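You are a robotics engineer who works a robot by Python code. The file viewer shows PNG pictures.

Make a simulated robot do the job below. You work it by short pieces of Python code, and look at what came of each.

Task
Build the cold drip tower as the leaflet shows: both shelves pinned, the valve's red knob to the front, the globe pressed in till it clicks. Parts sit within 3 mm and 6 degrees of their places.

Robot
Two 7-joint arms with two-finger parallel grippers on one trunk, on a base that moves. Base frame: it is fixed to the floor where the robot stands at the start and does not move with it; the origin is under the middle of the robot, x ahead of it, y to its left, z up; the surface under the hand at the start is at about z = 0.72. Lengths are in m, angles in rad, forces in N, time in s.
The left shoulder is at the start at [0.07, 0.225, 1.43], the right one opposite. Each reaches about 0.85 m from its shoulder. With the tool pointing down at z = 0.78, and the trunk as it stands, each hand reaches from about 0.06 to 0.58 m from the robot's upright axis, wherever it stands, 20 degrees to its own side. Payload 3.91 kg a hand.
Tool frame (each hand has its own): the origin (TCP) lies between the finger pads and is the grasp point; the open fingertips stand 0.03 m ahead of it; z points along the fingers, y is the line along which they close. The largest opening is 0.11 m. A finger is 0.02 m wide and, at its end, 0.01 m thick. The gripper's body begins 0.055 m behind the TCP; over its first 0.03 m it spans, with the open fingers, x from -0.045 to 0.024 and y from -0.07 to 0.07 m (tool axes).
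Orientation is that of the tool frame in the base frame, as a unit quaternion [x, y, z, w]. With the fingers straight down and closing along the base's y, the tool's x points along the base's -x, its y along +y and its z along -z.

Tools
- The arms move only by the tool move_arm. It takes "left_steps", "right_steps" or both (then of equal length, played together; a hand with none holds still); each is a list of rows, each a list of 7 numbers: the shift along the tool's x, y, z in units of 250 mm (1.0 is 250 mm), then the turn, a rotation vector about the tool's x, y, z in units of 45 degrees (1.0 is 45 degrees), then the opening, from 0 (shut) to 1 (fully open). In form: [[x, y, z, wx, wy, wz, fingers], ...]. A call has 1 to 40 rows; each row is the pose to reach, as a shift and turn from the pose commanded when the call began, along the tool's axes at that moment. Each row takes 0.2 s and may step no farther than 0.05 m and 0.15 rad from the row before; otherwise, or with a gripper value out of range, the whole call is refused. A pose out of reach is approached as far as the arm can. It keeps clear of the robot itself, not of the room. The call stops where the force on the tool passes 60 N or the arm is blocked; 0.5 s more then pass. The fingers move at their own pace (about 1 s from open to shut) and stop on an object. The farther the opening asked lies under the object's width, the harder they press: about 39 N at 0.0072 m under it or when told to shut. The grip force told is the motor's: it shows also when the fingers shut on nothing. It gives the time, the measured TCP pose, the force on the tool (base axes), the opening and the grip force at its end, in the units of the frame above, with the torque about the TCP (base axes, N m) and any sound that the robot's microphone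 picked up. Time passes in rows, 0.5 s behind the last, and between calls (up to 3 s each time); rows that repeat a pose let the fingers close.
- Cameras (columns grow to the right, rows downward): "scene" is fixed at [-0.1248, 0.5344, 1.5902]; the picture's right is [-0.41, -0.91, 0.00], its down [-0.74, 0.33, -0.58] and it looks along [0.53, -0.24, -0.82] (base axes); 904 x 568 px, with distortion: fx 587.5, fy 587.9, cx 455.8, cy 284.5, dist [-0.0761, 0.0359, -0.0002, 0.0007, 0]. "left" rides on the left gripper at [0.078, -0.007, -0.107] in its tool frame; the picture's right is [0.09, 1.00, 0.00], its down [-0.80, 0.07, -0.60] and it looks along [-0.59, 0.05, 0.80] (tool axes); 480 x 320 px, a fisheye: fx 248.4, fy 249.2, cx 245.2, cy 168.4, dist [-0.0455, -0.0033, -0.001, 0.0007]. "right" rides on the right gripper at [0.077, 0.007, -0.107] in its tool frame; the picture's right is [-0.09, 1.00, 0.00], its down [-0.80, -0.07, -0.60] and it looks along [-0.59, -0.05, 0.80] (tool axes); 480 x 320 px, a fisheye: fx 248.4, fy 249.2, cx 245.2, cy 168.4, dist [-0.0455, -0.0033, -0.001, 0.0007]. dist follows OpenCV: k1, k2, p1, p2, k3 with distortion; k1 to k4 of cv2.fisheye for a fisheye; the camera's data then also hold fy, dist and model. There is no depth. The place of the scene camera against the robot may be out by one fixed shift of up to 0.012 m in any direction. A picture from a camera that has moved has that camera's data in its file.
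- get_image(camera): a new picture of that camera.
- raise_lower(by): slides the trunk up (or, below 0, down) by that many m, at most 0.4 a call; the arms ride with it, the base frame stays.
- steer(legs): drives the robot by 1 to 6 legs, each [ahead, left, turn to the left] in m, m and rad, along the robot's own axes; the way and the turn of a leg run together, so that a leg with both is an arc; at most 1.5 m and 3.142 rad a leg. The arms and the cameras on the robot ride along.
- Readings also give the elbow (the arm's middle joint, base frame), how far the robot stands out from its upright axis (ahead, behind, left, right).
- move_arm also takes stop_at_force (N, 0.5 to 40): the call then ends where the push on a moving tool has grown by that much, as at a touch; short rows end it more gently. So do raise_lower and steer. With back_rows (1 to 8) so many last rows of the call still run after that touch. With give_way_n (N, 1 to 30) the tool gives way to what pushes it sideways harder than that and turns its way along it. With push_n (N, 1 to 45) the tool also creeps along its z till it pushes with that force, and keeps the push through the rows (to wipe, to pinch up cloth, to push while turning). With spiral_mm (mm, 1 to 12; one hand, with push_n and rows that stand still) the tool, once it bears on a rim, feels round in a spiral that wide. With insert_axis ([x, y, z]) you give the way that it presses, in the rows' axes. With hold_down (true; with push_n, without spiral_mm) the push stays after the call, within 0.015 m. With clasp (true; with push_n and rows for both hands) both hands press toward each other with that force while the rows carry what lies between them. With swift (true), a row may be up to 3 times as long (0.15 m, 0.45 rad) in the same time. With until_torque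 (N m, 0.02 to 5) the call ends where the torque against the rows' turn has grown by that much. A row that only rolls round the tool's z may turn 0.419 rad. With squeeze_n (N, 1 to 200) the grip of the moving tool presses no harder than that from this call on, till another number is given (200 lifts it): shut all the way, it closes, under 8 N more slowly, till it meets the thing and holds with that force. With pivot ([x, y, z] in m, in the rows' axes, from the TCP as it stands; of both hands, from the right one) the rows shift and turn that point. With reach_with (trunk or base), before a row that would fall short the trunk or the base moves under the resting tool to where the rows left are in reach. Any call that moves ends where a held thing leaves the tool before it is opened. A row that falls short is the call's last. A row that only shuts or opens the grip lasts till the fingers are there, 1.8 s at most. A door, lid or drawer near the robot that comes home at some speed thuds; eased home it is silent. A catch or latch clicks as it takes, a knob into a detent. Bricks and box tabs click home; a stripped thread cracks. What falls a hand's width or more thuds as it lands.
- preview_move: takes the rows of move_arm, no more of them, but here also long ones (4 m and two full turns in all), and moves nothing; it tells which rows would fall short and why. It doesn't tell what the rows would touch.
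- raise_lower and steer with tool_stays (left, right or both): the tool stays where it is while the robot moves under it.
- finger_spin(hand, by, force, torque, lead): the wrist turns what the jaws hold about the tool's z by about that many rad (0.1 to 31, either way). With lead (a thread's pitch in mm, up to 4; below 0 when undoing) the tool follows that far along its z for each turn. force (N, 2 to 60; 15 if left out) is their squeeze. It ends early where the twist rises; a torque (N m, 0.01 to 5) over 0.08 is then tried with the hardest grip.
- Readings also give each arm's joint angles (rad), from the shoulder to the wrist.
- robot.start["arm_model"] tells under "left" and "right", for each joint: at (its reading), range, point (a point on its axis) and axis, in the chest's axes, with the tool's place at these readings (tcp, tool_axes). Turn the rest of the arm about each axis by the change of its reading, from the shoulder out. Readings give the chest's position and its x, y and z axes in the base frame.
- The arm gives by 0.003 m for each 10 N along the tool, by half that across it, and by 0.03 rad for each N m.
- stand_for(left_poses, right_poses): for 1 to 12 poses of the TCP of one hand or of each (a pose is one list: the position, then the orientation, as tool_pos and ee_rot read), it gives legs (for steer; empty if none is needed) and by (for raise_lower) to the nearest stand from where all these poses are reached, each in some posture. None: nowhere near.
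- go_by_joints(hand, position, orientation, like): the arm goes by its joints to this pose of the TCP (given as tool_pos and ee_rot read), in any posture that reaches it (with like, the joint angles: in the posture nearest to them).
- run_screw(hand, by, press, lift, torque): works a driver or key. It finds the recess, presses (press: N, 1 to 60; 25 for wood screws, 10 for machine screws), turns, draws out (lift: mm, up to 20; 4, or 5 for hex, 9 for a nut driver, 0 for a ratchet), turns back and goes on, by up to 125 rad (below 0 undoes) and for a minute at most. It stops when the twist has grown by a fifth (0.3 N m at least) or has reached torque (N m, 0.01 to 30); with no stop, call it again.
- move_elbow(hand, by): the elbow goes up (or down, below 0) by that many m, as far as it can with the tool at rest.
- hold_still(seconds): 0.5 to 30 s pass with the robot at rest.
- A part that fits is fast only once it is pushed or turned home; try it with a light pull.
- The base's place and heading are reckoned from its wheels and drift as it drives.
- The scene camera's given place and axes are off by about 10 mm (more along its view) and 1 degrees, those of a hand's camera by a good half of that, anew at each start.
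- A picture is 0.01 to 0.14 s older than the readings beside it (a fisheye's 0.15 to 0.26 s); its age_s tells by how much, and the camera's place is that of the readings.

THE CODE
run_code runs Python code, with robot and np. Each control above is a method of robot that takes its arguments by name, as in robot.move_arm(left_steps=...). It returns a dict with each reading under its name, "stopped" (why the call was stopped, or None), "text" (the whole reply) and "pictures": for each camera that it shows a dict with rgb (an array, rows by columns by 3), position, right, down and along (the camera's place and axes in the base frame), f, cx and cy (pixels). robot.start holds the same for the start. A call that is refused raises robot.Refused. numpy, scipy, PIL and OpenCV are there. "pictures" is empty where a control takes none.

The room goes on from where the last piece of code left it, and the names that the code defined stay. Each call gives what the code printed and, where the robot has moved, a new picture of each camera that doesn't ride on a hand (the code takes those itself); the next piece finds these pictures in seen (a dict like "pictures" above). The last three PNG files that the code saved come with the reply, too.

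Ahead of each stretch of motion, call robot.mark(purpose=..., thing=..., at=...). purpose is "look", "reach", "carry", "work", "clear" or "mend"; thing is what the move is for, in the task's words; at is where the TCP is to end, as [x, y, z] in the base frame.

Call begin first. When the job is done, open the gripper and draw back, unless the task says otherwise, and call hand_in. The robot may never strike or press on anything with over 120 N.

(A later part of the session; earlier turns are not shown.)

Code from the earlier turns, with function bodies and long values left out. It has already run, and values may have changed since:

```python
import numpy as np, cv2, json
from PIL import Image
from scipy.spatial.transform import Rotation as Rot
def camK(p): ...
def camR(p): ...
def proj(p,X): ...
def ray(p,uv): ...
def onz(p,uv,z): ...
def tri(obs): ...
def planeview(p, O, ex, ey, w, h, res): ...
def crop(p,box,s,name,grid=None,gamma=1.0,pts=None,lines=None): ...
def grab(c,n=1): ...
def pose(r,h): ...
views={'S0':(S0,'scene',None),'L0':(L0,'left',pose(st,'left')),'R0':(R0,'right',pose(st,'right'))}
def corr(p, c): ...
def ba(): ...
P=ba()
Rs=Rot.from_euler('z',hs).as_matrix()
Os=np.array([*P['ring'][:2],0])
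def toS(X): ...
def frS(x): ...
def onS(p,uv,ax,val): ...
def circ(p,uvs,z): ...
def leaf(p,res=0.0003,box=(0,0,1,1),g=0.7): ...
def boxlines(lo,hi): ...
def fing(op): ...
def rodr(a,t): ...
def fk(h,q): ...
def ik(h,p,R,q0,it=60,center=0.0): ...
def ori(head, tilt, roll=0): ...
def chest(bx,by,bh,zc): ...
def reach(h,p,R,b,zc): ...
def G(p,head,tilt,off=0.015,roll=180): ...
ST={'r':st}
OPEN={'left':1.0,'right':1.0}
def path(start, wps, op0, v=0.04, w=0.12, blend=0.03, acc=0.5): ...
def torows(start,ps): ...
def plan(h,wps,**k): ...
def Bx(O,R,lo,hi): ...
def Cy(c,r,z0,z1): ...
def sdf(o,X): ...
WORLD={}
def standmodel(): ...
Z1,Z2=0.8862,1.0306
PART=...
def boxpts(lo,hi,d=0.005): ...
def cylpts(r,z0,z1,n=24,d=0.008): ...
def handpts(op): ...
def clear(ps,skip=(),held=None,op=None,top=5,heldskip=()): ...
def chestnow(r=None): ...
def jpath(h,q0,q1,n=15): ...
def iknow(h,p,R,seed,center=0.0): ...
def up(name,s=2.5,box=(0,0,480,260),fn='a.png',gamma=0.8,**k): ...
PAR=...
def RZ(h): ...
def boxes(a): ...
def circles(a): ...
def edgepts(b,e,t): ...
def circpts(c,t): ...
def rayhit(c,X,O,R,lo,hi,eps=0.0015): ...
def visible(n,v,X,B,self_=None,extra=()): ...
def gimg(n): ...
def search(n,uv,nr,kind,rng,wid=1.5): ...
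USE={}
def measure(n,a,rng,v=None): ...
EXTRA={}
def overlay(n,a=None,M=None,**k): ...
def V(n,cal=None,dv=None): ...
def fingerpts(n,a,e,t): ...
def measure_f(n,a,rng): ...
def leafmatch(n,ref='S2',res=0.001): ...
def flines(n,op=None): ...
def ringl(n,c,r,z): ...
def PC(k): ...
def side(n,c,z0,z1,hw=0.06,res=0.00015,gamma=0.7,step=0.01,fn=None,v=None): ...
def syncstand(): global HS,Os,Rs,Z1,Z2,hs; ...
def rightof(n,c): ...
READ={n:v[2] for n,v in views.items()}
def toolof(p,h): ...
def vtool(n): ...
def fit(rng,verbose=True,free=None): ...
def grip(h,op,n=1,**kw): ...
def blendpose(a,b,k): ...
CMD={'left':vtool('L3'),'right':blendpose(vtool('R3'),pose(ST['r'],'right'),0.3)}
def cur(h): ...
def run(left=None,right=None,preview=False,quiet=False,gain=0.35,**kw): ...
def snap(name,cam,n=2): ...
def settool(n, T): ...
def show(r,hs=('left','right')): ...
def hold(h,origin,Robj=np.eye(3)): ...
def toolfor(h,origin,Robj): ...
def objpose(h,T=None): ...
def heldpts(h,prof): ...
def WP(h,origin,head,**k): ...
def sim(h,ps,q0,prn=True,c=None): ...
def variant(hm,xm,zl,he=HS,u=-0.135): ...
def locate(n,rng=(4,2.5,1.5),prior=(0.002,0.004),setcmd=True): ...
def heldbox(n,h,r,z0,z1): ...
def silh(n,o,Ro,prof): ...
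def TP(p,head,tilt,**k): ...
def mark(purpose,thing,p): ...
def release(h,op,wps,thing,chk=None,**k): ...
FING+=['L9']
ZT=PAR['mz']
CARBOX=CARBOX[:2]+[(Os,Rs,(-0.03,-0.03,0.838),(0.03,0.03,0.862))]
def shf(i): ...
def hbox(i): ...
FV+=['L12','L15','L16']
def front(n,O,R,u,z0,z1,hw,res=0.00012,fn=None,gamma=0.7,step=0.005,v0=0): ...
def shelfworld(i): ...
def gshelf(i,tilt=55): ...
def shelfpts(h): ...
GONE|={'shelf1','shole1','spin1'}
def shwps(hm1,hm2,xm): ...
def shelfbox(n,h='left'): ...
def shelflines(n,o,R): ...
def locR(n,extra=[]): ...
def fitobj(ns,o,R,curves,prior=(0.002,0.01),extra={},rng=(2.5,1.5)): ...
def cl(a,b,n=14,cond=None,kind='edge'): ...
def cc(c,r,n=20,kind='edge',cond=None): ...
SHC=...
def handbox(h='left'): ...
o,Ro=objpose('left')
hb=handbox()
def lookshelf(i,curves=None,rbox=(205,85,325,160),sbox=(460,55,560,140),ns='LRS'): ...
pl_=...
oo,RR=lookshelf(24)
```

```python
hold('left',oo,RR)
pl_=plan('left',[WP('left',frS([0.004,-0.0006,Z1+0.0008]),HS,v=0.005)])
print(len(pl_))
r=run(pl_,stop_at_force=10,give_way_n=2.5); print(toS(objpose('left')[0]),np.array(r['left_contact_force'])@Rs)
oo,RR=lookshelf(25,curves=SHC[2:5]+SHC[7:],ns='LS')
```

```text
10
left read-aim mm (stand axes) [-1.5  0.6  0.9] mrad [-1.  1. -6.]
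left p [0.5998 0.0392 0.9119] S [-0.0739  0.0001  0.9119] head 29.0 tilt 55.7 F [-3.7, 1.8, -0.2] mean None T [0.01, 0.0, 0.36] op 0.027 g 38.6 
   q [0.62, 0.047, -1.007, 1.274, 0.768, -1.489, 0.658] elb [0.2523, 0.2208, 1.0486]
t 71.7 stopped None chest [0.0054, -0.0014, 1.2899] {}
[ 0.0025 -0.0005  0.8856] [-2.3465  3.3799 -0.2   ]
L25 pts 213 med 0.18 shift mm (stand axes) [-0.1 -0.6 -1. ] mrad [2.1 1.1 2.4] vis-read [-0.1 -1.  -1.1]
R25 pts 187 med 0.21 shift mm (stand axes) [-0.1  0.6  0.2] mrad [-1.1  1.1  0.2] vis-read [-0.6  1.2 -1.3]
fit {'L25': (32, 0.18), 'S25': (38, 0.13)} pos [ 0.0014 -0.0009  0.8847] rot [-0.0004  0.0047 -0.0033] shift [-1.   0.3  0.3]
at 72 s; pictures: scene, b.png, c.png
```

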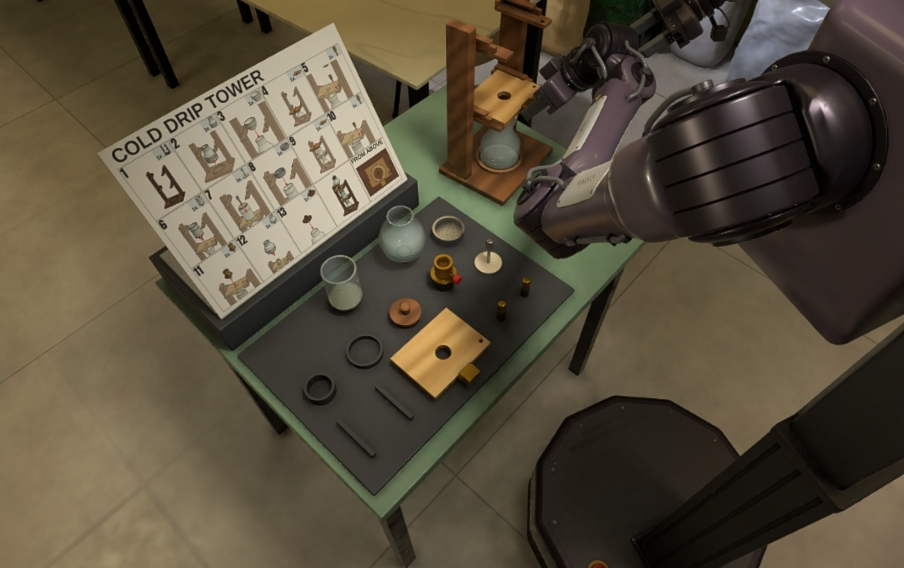

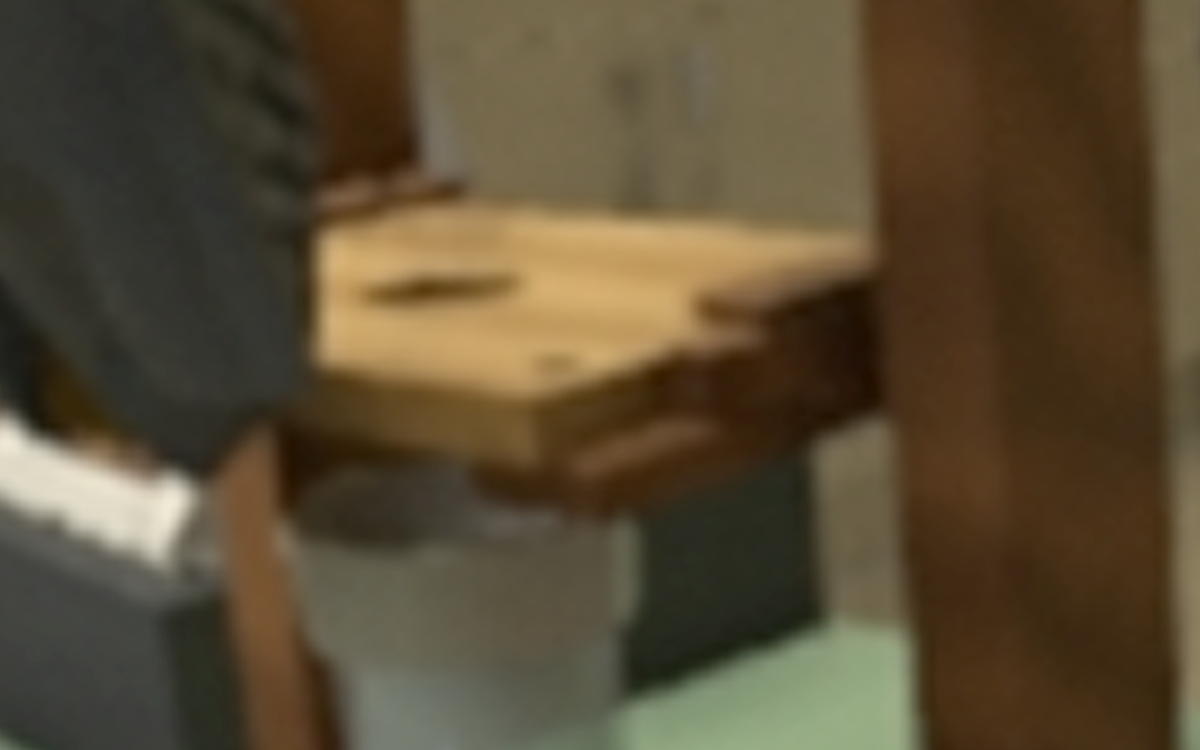

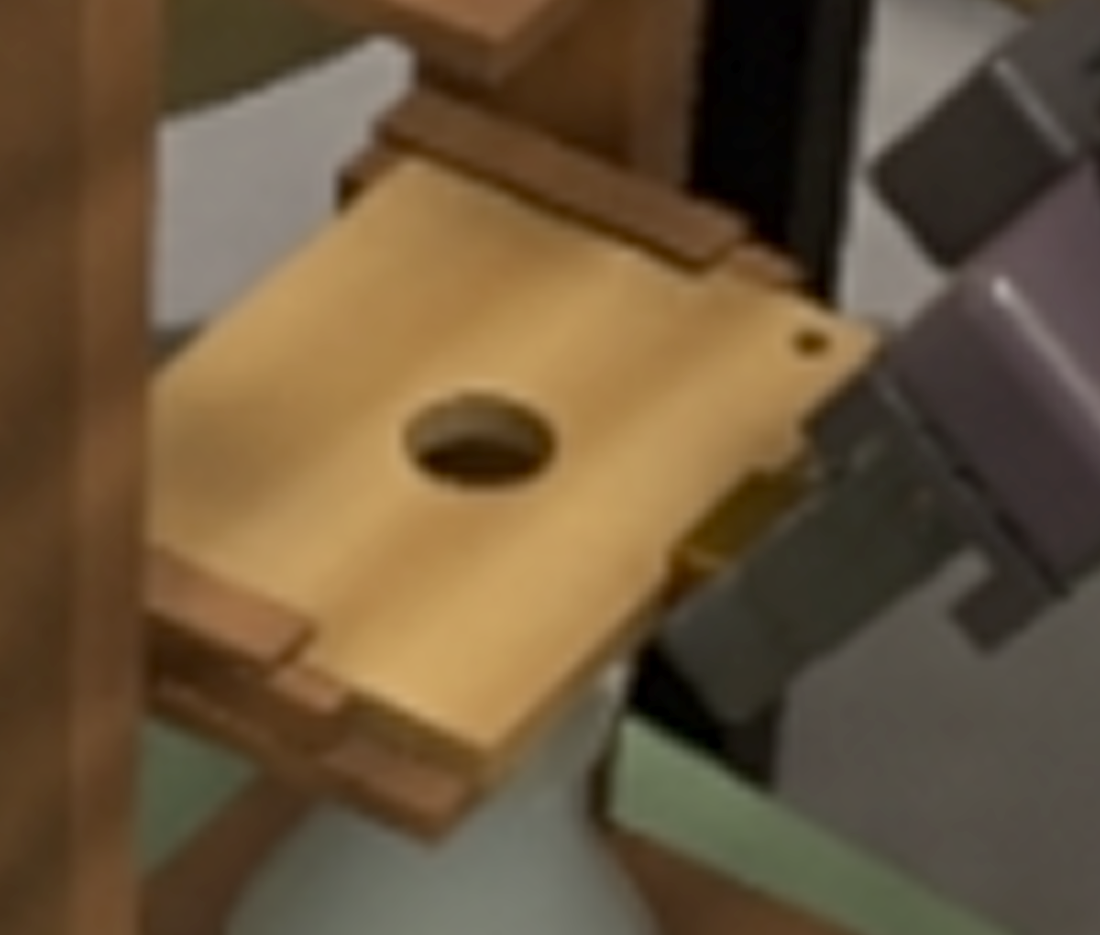

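```python
p,R=cur('left')
r=run([(p+Rs@[0.0008,0.0005,0],R,0),(p+Rs@[0.0016,0.0007,0],R,0),(p+Rs@[0.0026,0.0007,0],R,0)],stop_at_force=5); print(np.array(r['left_contact_force'])@Rs)
oo,RR=lookshelf(26,curves=SHC[2:5]+SHC[7:],ns='LS')
```

```text
left read-aim mm (stand axes) [-3.2  0.3  0.9] mrad [-1.  5. -7.]
left p [0.5992 0.0389 0.9117] S [-0.0746  0.0001  0.9117] head 28.9 tilt 56.1 F [-1.9, 0.0, -0.8] mean None T [-0.01, 0.06, 0.16] op 0.027 g 38.9 
   q [0.616, 0.052, -1.002, 1.286, 0.766, -1.494, 0.653] elb [0.253, 0.2237, 1.0528]
t 73.0 stopped stopped in row 3 (left hand): the force on the tool changed by as much as was asked; the commanded pose now lies on the row's line, as far along as the tool got chest [0.007, -0.0025, 1.2879] {'stopped in row 3 (left hand)': "the force on the tool changed by as much as was asked; the commanded pose now lies on the row's line, as far along as the tool got"}
[-1.6571  0.9294 -0.8   ]
L26 pts 213 med 0.17 shift mm (stand axes) [ 0.4 -0.7 -0.6] mrad [ 1.2 -1.4  4.9] vis-read [ 0.5 -0.6 -0.5]
R26 pts 185 med 0.2 shift mm (stand axes) [ 0.3 -0.  -0.2] mrad [0.3 0.4 0.1] vis-read [-0.5  1.2 -1.1]
fit {'L26': (30, 0.15), 'S26': (38, 0.14)} pos [ 0.0012 -0.0009  0.8849] rot [-0.0006  0.0068 -0.0071] shift [-1.1  0.1  0.4]
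at 73 s; pictures: scene, b.png, c.png
```

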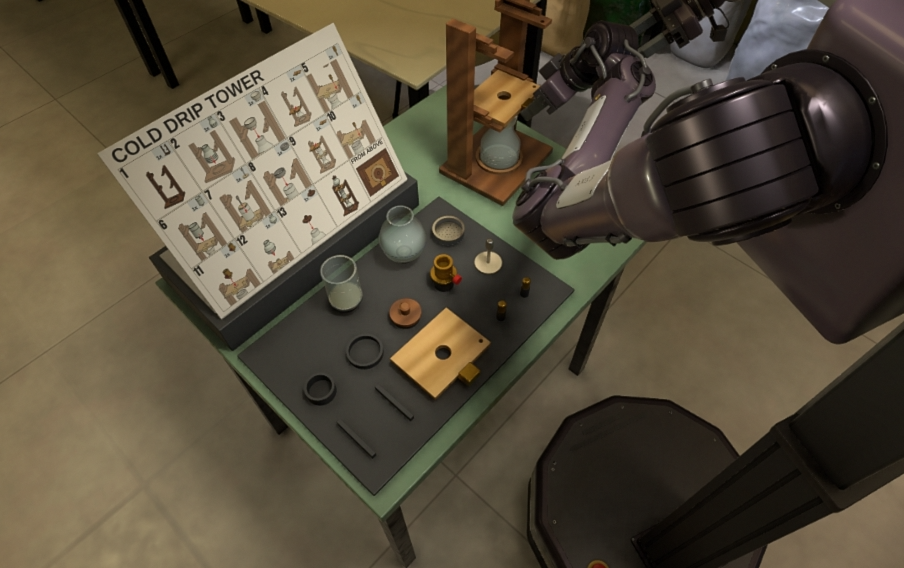

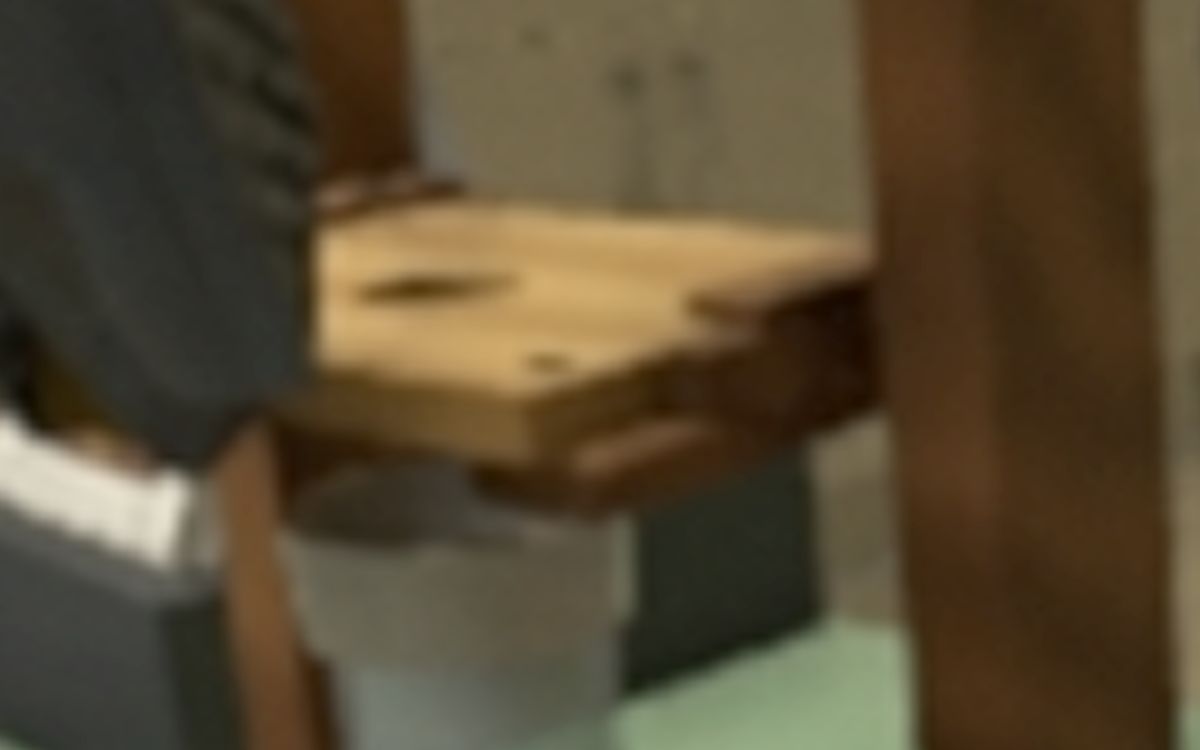

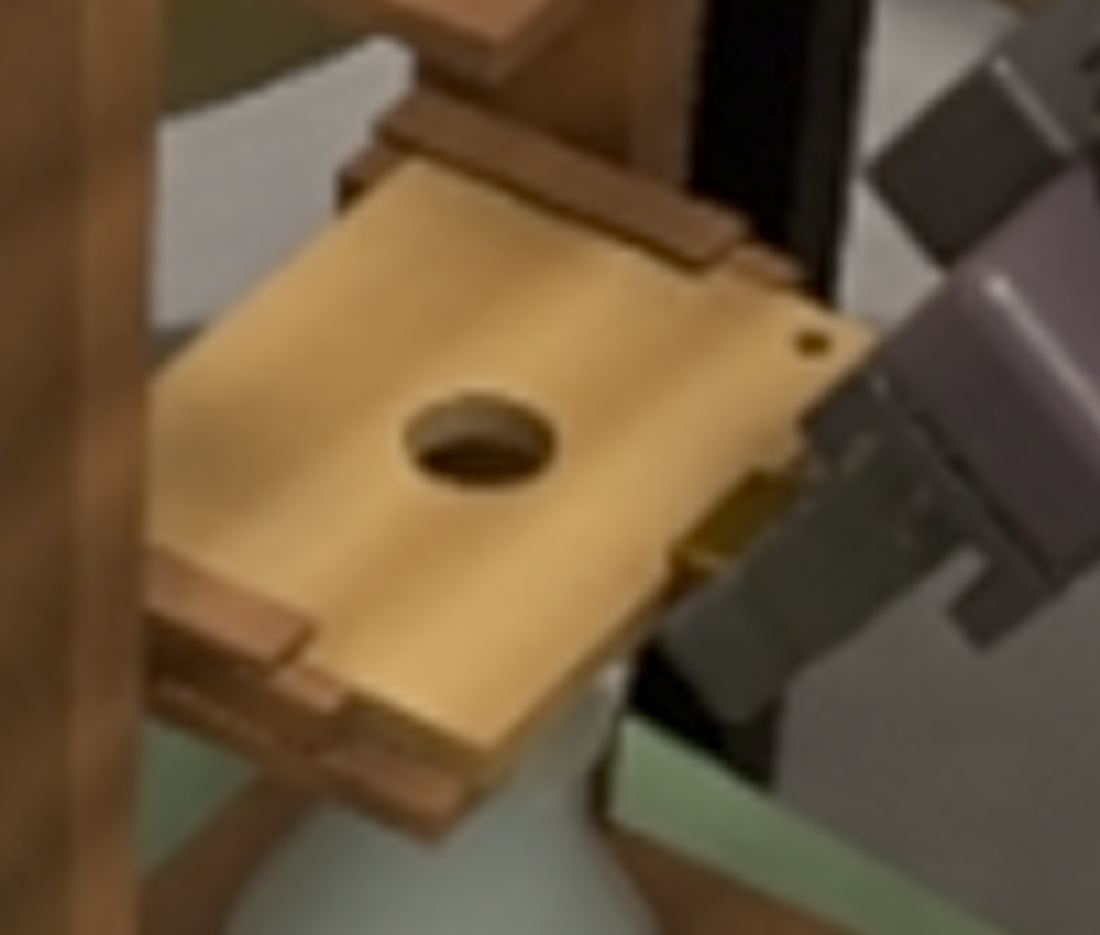

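```python
def shelfin(z): return [Bx(Os,Rs,(-0.0443,-0.067,z),(0.056,0.066,z+0.0097)),Bx(Os,Rs,(-0.067,-0.0145,z),(-0.044,0.013,z+0.018))]
WORLD['shelfLo']=shelfin(Z1); CARBOX=CARBOX[:3]+[(Os,Rs,(-0.047,-0.068,Z1-0.001),(0.058,0.068,Z1+0.011)),(Os,Rs,(-0.069,-0.016,Z1-0.001),(-0.044,0.015,Z1+0.019))]
for k in ('cyl','globe','sieve','lid','valve'): P[k]=PC(k); WORLD[k]=[Cy(P[k],*a) for a in PART[k]]
cY=PC('cyl'); gY=G([cY[0],cY[1],0.811],27,25,off=0.016)
p0,R0_=cur('left')
w1=[dict(p=p0+Rs@[-0.035,0,0.012],R=R0_,v=0.025),TP(frS([-0.15,0.02,0.925]),20,50)]
w2=[TP([0.45,0.2,0.925],-3,40,b=0.1,op=0.6),TP([0.37,0.38,0.885],15,28,b=0.05,op=0.75),dict(p=gY[0]-0.095*gY[1][:,2],R=gY[1])]
OPEN['left']=0.4; pl_=plan('left',w1+w2); o=sim('left',pl_,ST['r']['left_joint angles']); clear(pl_,top=7); rr=run(pl_,preview=True); OPEN['left']=0
if 'every row' in rr['text']:
    r=release('left',0.4,w1,'lower shelf'); snap('L27','left')
    mark('reach','cylinder',gY[0]); r=run(plan('left',w2)); snap('L28','left'); snap('S28','scene'); up('L27',box=(0,0,480,230),s=2.5); up('L28',box=(0,0,480,230),s=2.5,fn='b.png')
```

```text
1 [ 0.62  0.07 -1.04  1.32  0.79 -1.53  0.66] 0.0 [0.256 0.223 1.05 ]
5 [ 0.56  0.46 -1.32  1.83  0.91 -1.45  0.64] 0.0 [0.223 0.336 1.056]
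9 [-0.26  0.91 -0.54  2.2   0.26 -0.85  0.78] 0.0 [0.039 0.451 1.1  ]
13 [-0.68  1.17 -0.45  2.14  0.77 -0.54  0.89] 0.0 [0.007 0.493 1.182]
17 [-0.68  1.03 -0.44  1.91  0.93 -0.48  0.95] 0.0 [-0.016  0.472  1.152]
clear: fing/shelfLo 8@0, fing/rail1 31@0, body/sh2 51@16, body/rail2 53@0, fing/funnel 53@0, fing/cyl 56@15, fing/valve 68@13
17 rows: every row is in reach
left read-aim mm (stand axes) [0.7 1.3 0.1] mrad [ -0.  -4. -11.]
left p [0.5237 0.0208 0.9251] S [-0.1493  0.0213  0.9251] head 19.4 tilt 49.8 F [0.5, 0.9, -0.5] mean None T [-0.01, 0.0, 0.03] op 0.0442 g 0.1 
   q [0.674, 0.267, -1.379, 1.63, 0.909, -1.58, 0.733] elb [0.2577, 0.285, 1.0627]
t 75.0 stopped None chest [0.0067, -0.0022, 1.2879] {}
left read-aim mm (stand axes) [ 3.1  0.4 -1. ] mrad [ -6.   0. -11.]
left p [0.3708 0.4335 0.8569] S [-0.0808  0.456   0.8569] head 26.2 tilt 25.0 F [0.8, -0.6, -0.1] mean None T [-0.04, 0.0, 0.01] op 0.0822 g 0.1 
   q [-0.602, 1.093, -0.559, 1.908, 0.984, -0.513, 0.99] elb [-0.0005, 0.4855, 1.1579]
t 78.9 stopped None chest [0.0034, 0.0014, 1.2888] {}
at 79 s; pictures: scene, a.png, b.png
```

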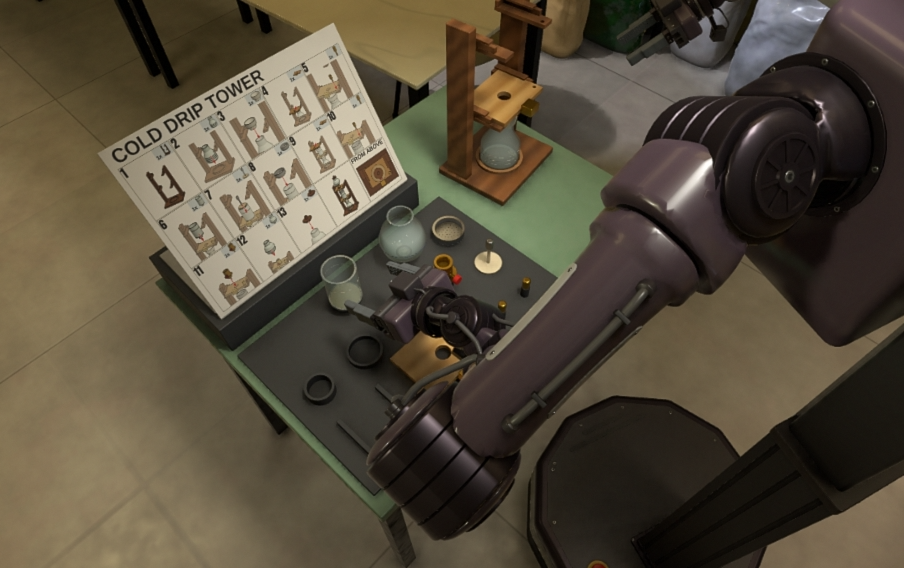

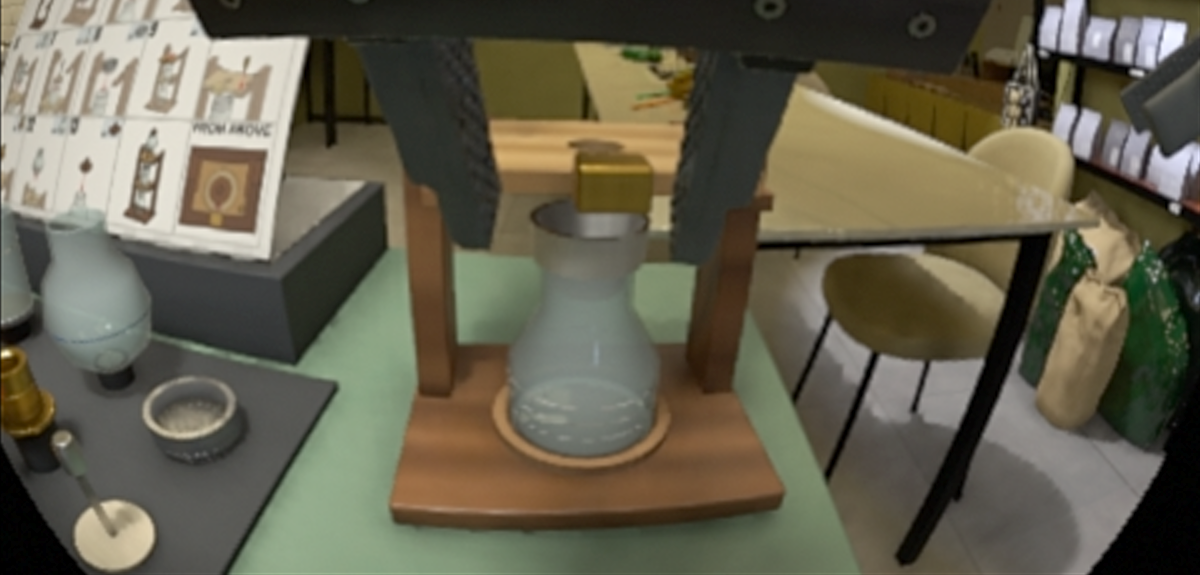

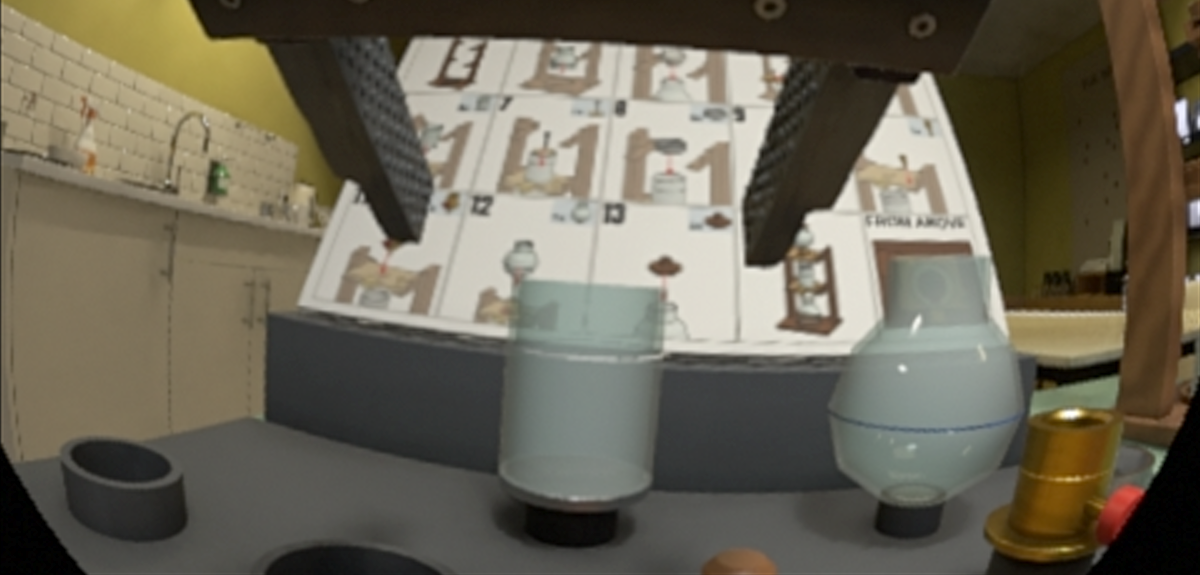

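```python
print(P['pinA'],P['pinB'],P['ftop'])
Image.fromarray(np.hstack([side(n,P[k],0.72,0.785,0.018,res=0.0001,step=0.005) for n,k in [('L16','pinA'),('L16','pinB'),('L19','pinA'),('R3','pinA')]])).save('a.png')
for k in ('pinA','pinB'): WORLD[k]=[Cy(P[k],0.007,ZT,0.771)]
gP=G([P['pinA'][0],P['pinA'][1],0.762],48,45,off=0.02)
wR=[TP([0.47,-0.1,0.93],58,43,b=0.1,op=0.4),dict(p=gP[0]-0.06*gP[1][:,2],R=gP[1],op=0.32)]
pr_=plan('right',wR+[dict(p=gP[0])]); o=sim('right',pr_,ST['r']['right_joint angles']); clear(pr_); rr=run(None,pr_,preview=True)
```

```text
[0.3474 0.187  0.7698] [0.3225 0.2463 0.7697] [0.4339 0.2155 0.7935]
1 [ 0.78  0.56 -0.47  1.04 -1.33 -0.04  0.32] 0.0 [ 0.264 -0.377  1.117]
5 [ 0.21  0.62 -0.35  1.82 -1.06 -0.36  0.69] 0.0 [ 0.14  -0.396  1.05 ]
9 [-0.05  0.47 -0.6   1.98 -0.57 -0.71  0.48] 0.0001 [ 0.07  -0.351  1.015]
13 [-0.09  0.24 -1.08  1.78  0.21 -0.75  0.05] 0.0 [ 0.052 -0.28   0.993]
16 [-0.02  0.06 -1.1   1.47  0.21 -0.63  0.07] 0.0 [ 0.073 -0.228  0.988]
clear: fing/pinA 11@15, fing/table 22@15, fing/pinB 26@15, fing/ftop 50@15, body/table 59@15
16 rows: every row is in reach
at 79 s; pictures: scene, a.png
```

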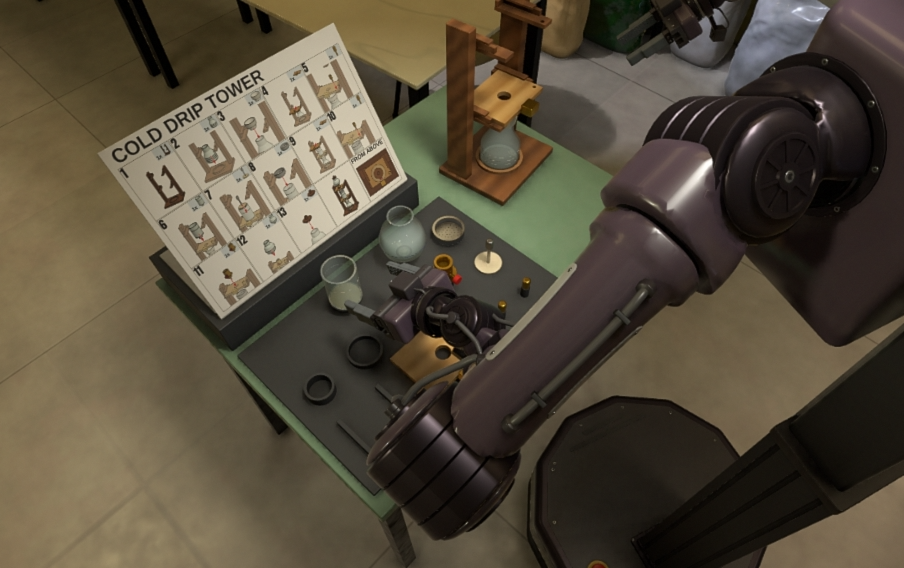

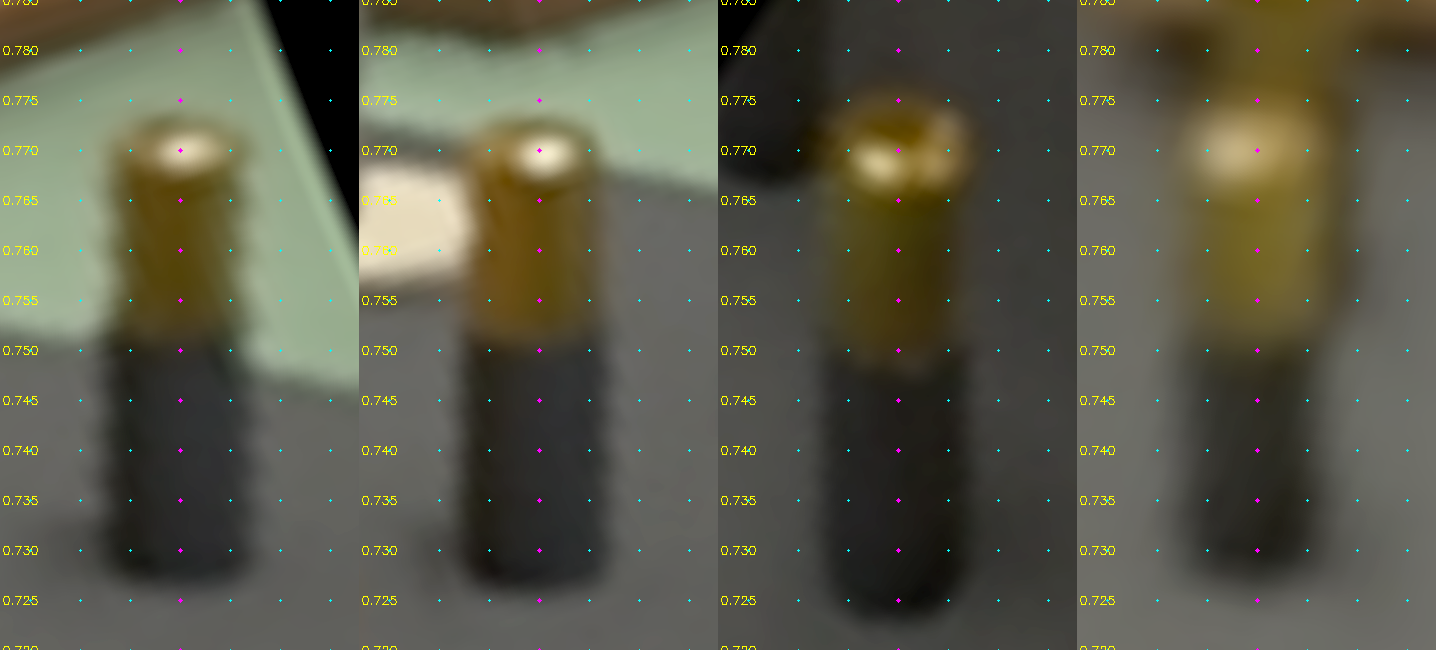

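```python
gP=G([P['pinA'][0],P['pinA'][1],0.7685],45,45,off=0.02)
wR=[TP([0.47,-0.1,0.93],56,43,b=0.1,op=0.4),dict(p=gP[0]-0.05*gP[1][:,2],R=gP[1],op=0.32)]
mark('reach','pin of the lower shelf',gP[0]); r=run(None,plan('right',wR)); snap('R29','right')
USE['R29']=GONE|{'cyl','globe','valve','lid','rail1L','rail1R','hole1','hole2'}; pL=cur('left'); EXTRA['R29']=CARBOX+[hbox(2),(pL[0],pL[1],(-0.05,-0.075,-0.3),(0.1,0.075,0.035))]; q=locate('R29',rng=(5,3,2))
up('R29',box=(0,0,480,230),s=2.8,pts=q); side('R29',P['pinA'],0.72,0.79,0.035,res=0.0001,step=0.005,fn='b.png')
```

```text
right read-aim mm (stand axes) [-0.2 -0.7 -0.8] mrad [-1.  4.  7.]
right p [0.3126 0.1513 0.8172] S [-0.2696  0.2384  0.8172] head 45.4 tilt 45.3 F [-0.5, 0.8, -0.1] mean None T [0.01, 0.01, 0.01] op 0.0354 g 0.0 
   q [-0.038, 0.199, -1.204, 1.716, 0.368, -0.749, 0.073] elb [0.0696, -0.2649, 0.9915]
t 83.7 stopped None chest [0.001, 0.0015, 1.2898] {}
R29 pts 316 med 0.29 shift mm (stand axes) [1.1 1.3 1. ] mrad [-4.   5.   4.7] vis-read [1.2 1.7 1.3]
at 84 s; pictures: scene, a.png, b.png
```

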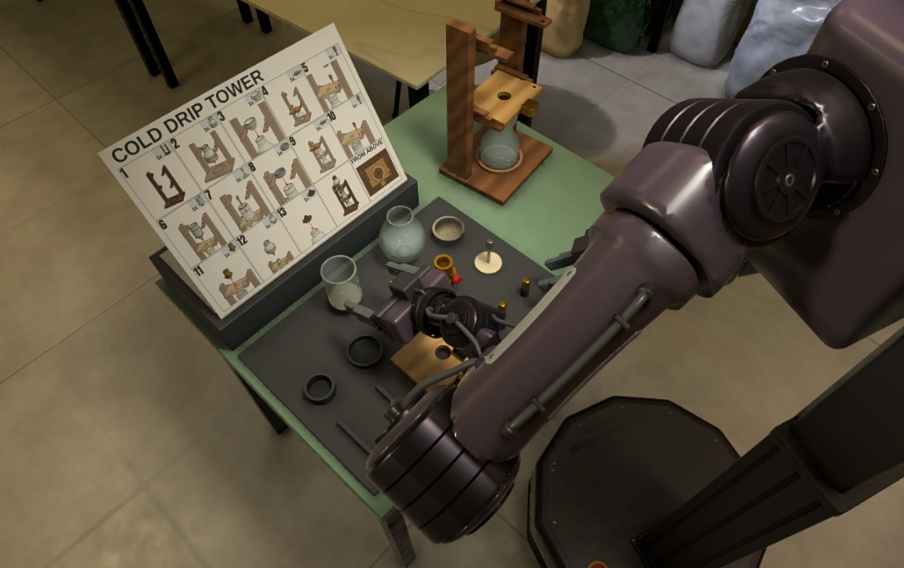

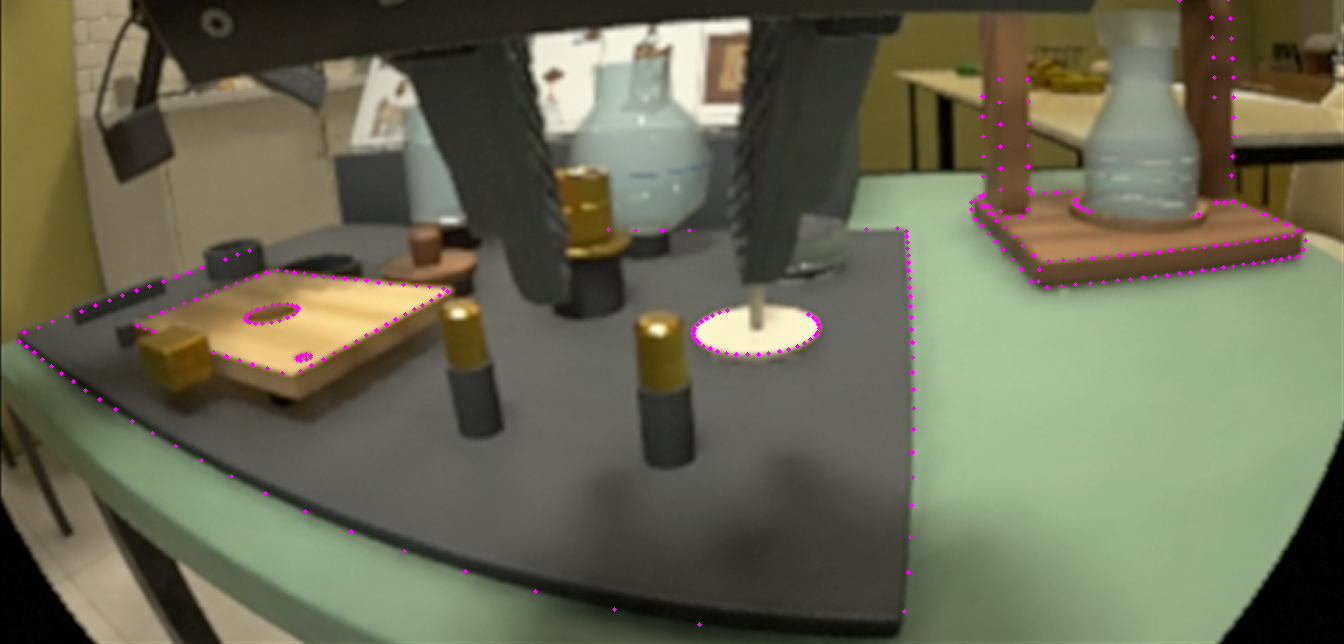

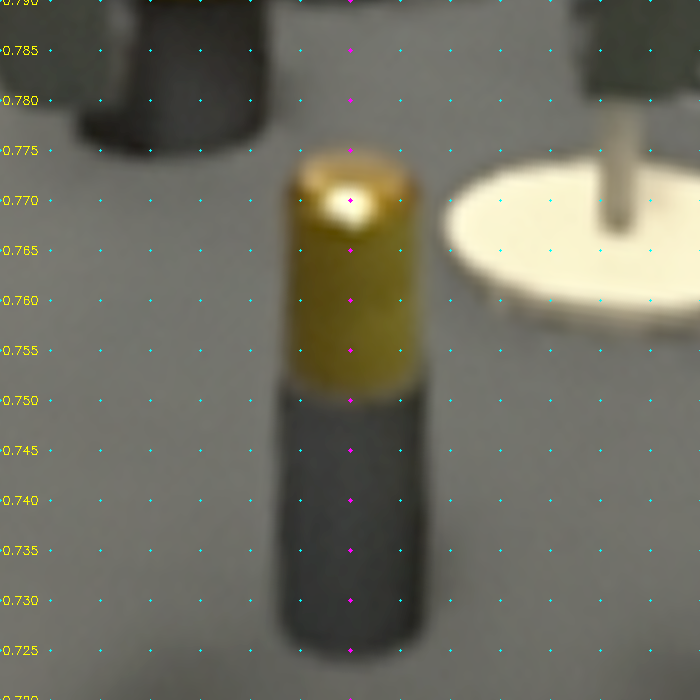

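```python
def fitq(free=None):
    import io,contextlib
    b=io.StringIO()
    with contextlib.redirect_stdout(b): fit(2.0,free=free)
    L=b.getvalue().split('\n'); print(L[0]); print(L[2]); print('\n'.join(L[-4:])); syncstand()
FV+=['R29','L19']; FING+=['R29']; fitq(); CMD['right']=vtool('R29'); print({k:round(PAR[k],4) for k in('sx','sy','sh','z1','z2','hu','hv')},P['pinA'])
gP=G([P['pinA'][0],P['pinA'][1],0.769],45,45,off=0.02)
r=run(None,plan('right',[dict(p=gP[0]-0.012*gP[1][:,2],R=gP[1],op=0.24,v=0.02),dict(p=gP[0],v=0.008)]))
snap('R30','right'); USE['R30']=USE['R29']; EXTRA['R30']=EXTRA['R29']; q=locate('R30')
p,R=cur('right'); print('pin in tool',(np.array([*P['pinA'][:2],0.769])-p)@R, 'rot',Rot.from_matrix(R@gP[1].T).as_rotvec())
side('R30',P['pinA'],0.72,0.79,0.035,res=0.0001,step=0.005,fn='b.png')
```

```text
746.2645193679743 {'S0': (917, 0.12), 'L0': (410, 0.16), 'R0': (291, 0.12), 'L1': (383, 0.1), 'R1': (163, 0.09), 'R2': (340, 0.21), 'R3': (400, 0.22), 'L2': (44, 0.31), 'L3': (9, 0.09), 'L5': (131, 0.22), 'L8': (205, 0.17), 'L9': (188, 0.18), 'L12': (206, 0.17), 'L15': (219, 0.15), 'L16': (222, 0.19), 'R29': (315, 0.26), 'L19': (224, 0.18)}
{'scene': array([-0.0053,  0.0029, -0.0007, -0.0113,  0.0092,  0.0049]), 'left': array([-0.0011,  0.0007, -0.0034,  0.0037, -0.0003,  0.0123]), 'right': array([-0.0018,  0.0001,  0.0047, -0.0026,  0.0031,  0.0192])}
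L16 [-0.3  0.3 -0.6  0.4  0.7 -0.1] vis-cam [-0.4 -0.4  0.4] read-cam [-1.7 -1.7 -0.2]
R29 [ 1.1  1.7  1.2  1.1  1.6 -0.9] vis-cam [0.2 1.8 1.4] read-cam [ 0.1 -0.2  0.9]
L19 [-0.2 -0.  -0.9 -2.1  1.   1.4] vis-cam [-0.6 -0.4  0.5] read-cam [-0.9 -0.3  0.9]

{'sx': np.float64(0.6644), 'sy': np.float64(0.0752), 'sh': np.float64(0.5114), 'z1': np.float64(0.8838), 'z2': np.float64(1.0286), 'hu': np.float64(-0.0296), 'hv': np.float64(-0.057)} [0.3475 0.1869 0.7696]
right read-aim mm (stand axes) [-0.2 -0.9 -0.7] mrad [ 2. -5. -5.]
right p [0.3378 0.176  0.7824] S [-0.2355  0.2477  0.7824] head 44.8 tilt 44.7 F [-0.3, -0.2, 0.0] mean None T [0.02, 0.0, 0.01] op 0.0269 g 0.0 
   q [0.009, 0.089, -1.169, 1.501, 0.305, -0.654, 0.122] elb [0.0797, -0.2315, 0.9904]
t 85.0 stopped None chest [0.0012, 0.0019, 1.2898] {}
R30 pts 271 med 0.23 shift mm (stand axes) [-2.7 -1.2  1.9] mrad [-1.2  0.2  0.2] vis-read [-2.7 -0.8  2.2]
pin in tool [-0.0012  0.0009  0.0234] rot [ 0.0009 -0.0016 -0.0018]
at 85 s; pictures: scene, b.png
```

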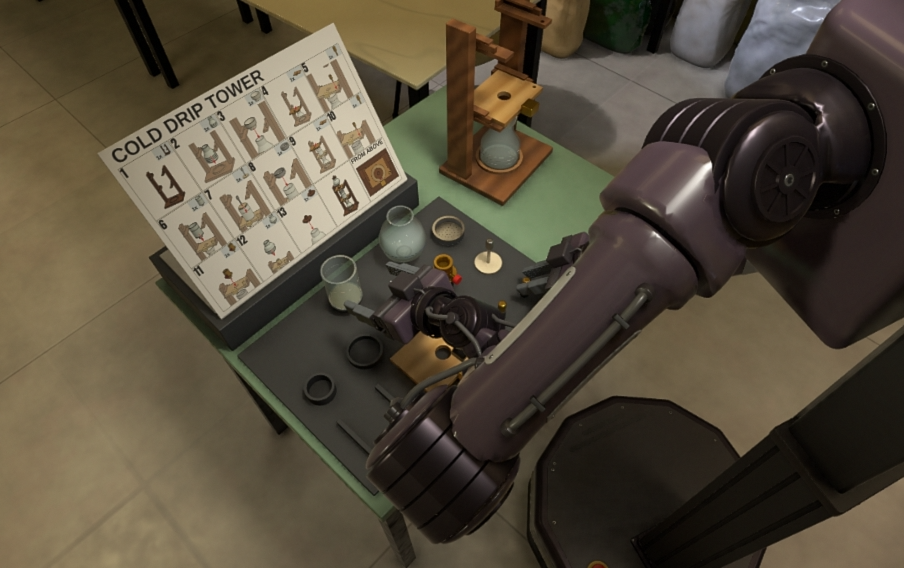

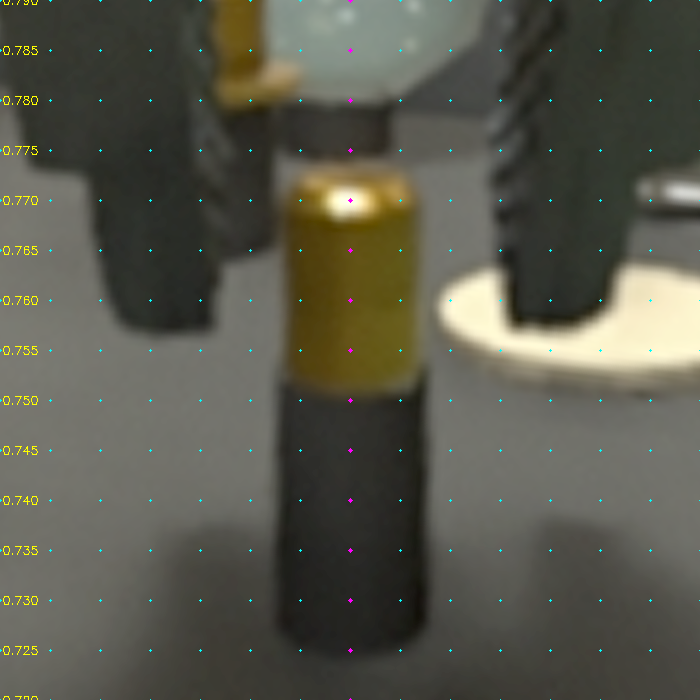

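```python
snap('S30','scene')
def flines3(n,T,op):
    p,R=T; return [proj(V(n),l@R.T+p) for l in fing(op)[:48]]
a=crop(views['S30'][0],(510,255,570,305),12,None,lines=flines3('S30',vtool('R30'),0.027),gamma=0.6)
b=crop(views['S30'][0],(510,255,570,305),12,None,lines=flines3('S30',READ['R30'],0.027),gamma=0.6)
c=crop(views['S30'][0],(510,255,570,305),12,None,gamma=0.6)
Image.fromarray(np.vstack([np.hstack([a,b]),np.hstack([c,c*0])])).save('a.png'); up('R30',box=(0,0,480,230),s=2.8,pts=q,fn='b.png')
```

```text
at 85 s; pictures: a.png, b.png
```

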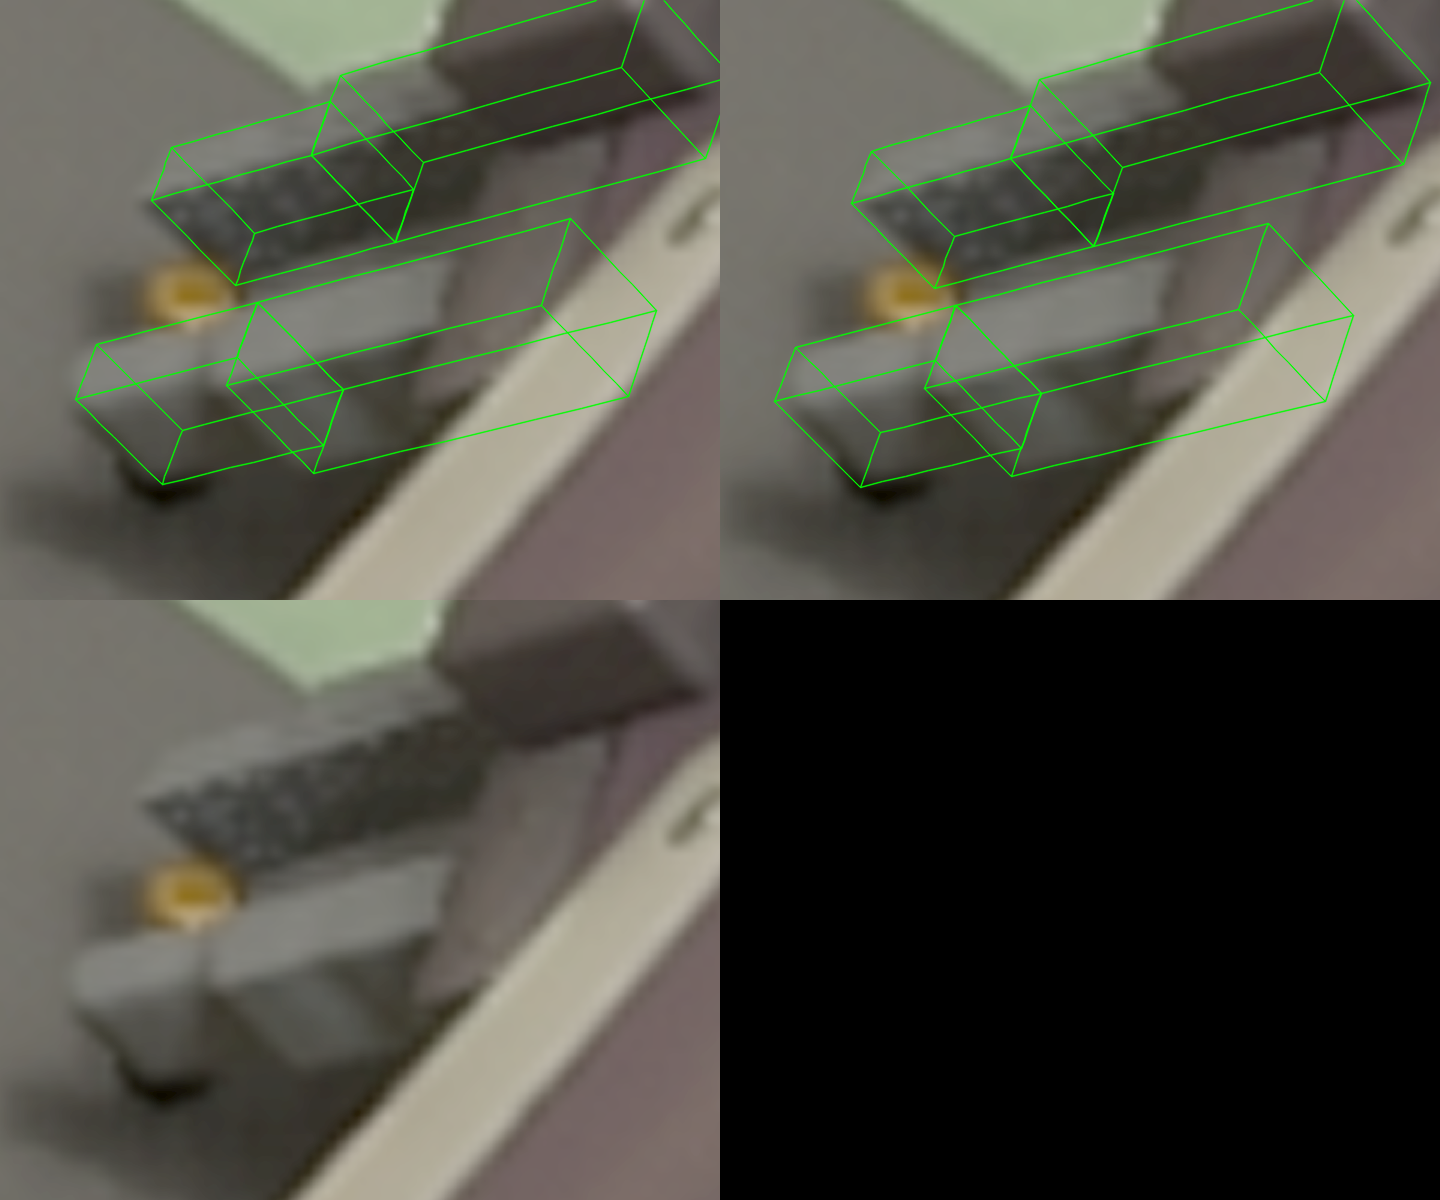

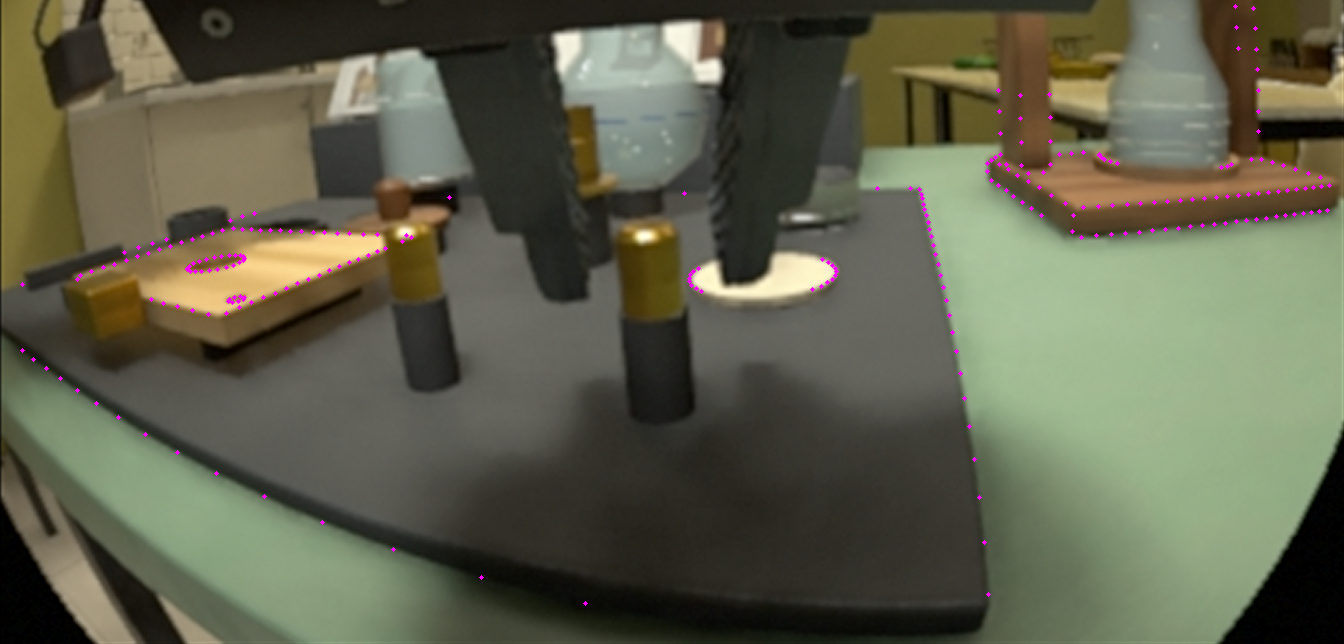

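```python
CMD['right']=blendpose(vtool('R30'),READ['R30'],0.25); p,R=cur('right')
print((np.array([*P['pinA'][:2],0.769])-p)@R)
tg=gP[0]+gP[1][:,2]*(-0.0005)
r=run(None,[(tg,gP[1],0.2),(tg,gP[1],0.0)],squeeze_n=30,gain=0)
snap('R31','right'); USE['R31']=USE['R29']; EXTRA['R31']=EXTRA['R29']; q=locate('R31',setcmd=False)
side('R31',P['pinA'],0.72,0.79,0.035,res=0.0001,step=0.005,fn='b.png')
```

```text
[-0.0011  0.0009  0.0225]
right read-aim mm (stand axes) [ 1.   1.4 -0.4] mrad [ 1.  2. -6.]
right p [0.3375 0.1784 0.7831] S [-0.2346  0.25    0.7831] head 44.8 tilt 45.1 F [1.3, -0.1, -0.9] mean None T [-0.01, 0.02, -0.02] op 0.0126 g 28.4 
   q [0.012, 0.079, -1.169, 1.491, 0.305, -0.661, 0.12] elb [0.0792, -0.2307, 0.9868]
t 86.3 stopped None chest [0.0011, 0.0017, 1.2898] {}
R31 pts 266 med 0.26 shift mm (stand axes) [ 1.8  1.2 -1.5] mrad [-1.   2.4 -2.1] vis-read [ 0.9 -0.1 -1.4]
at 86 s; pictures: scene, b.png
```

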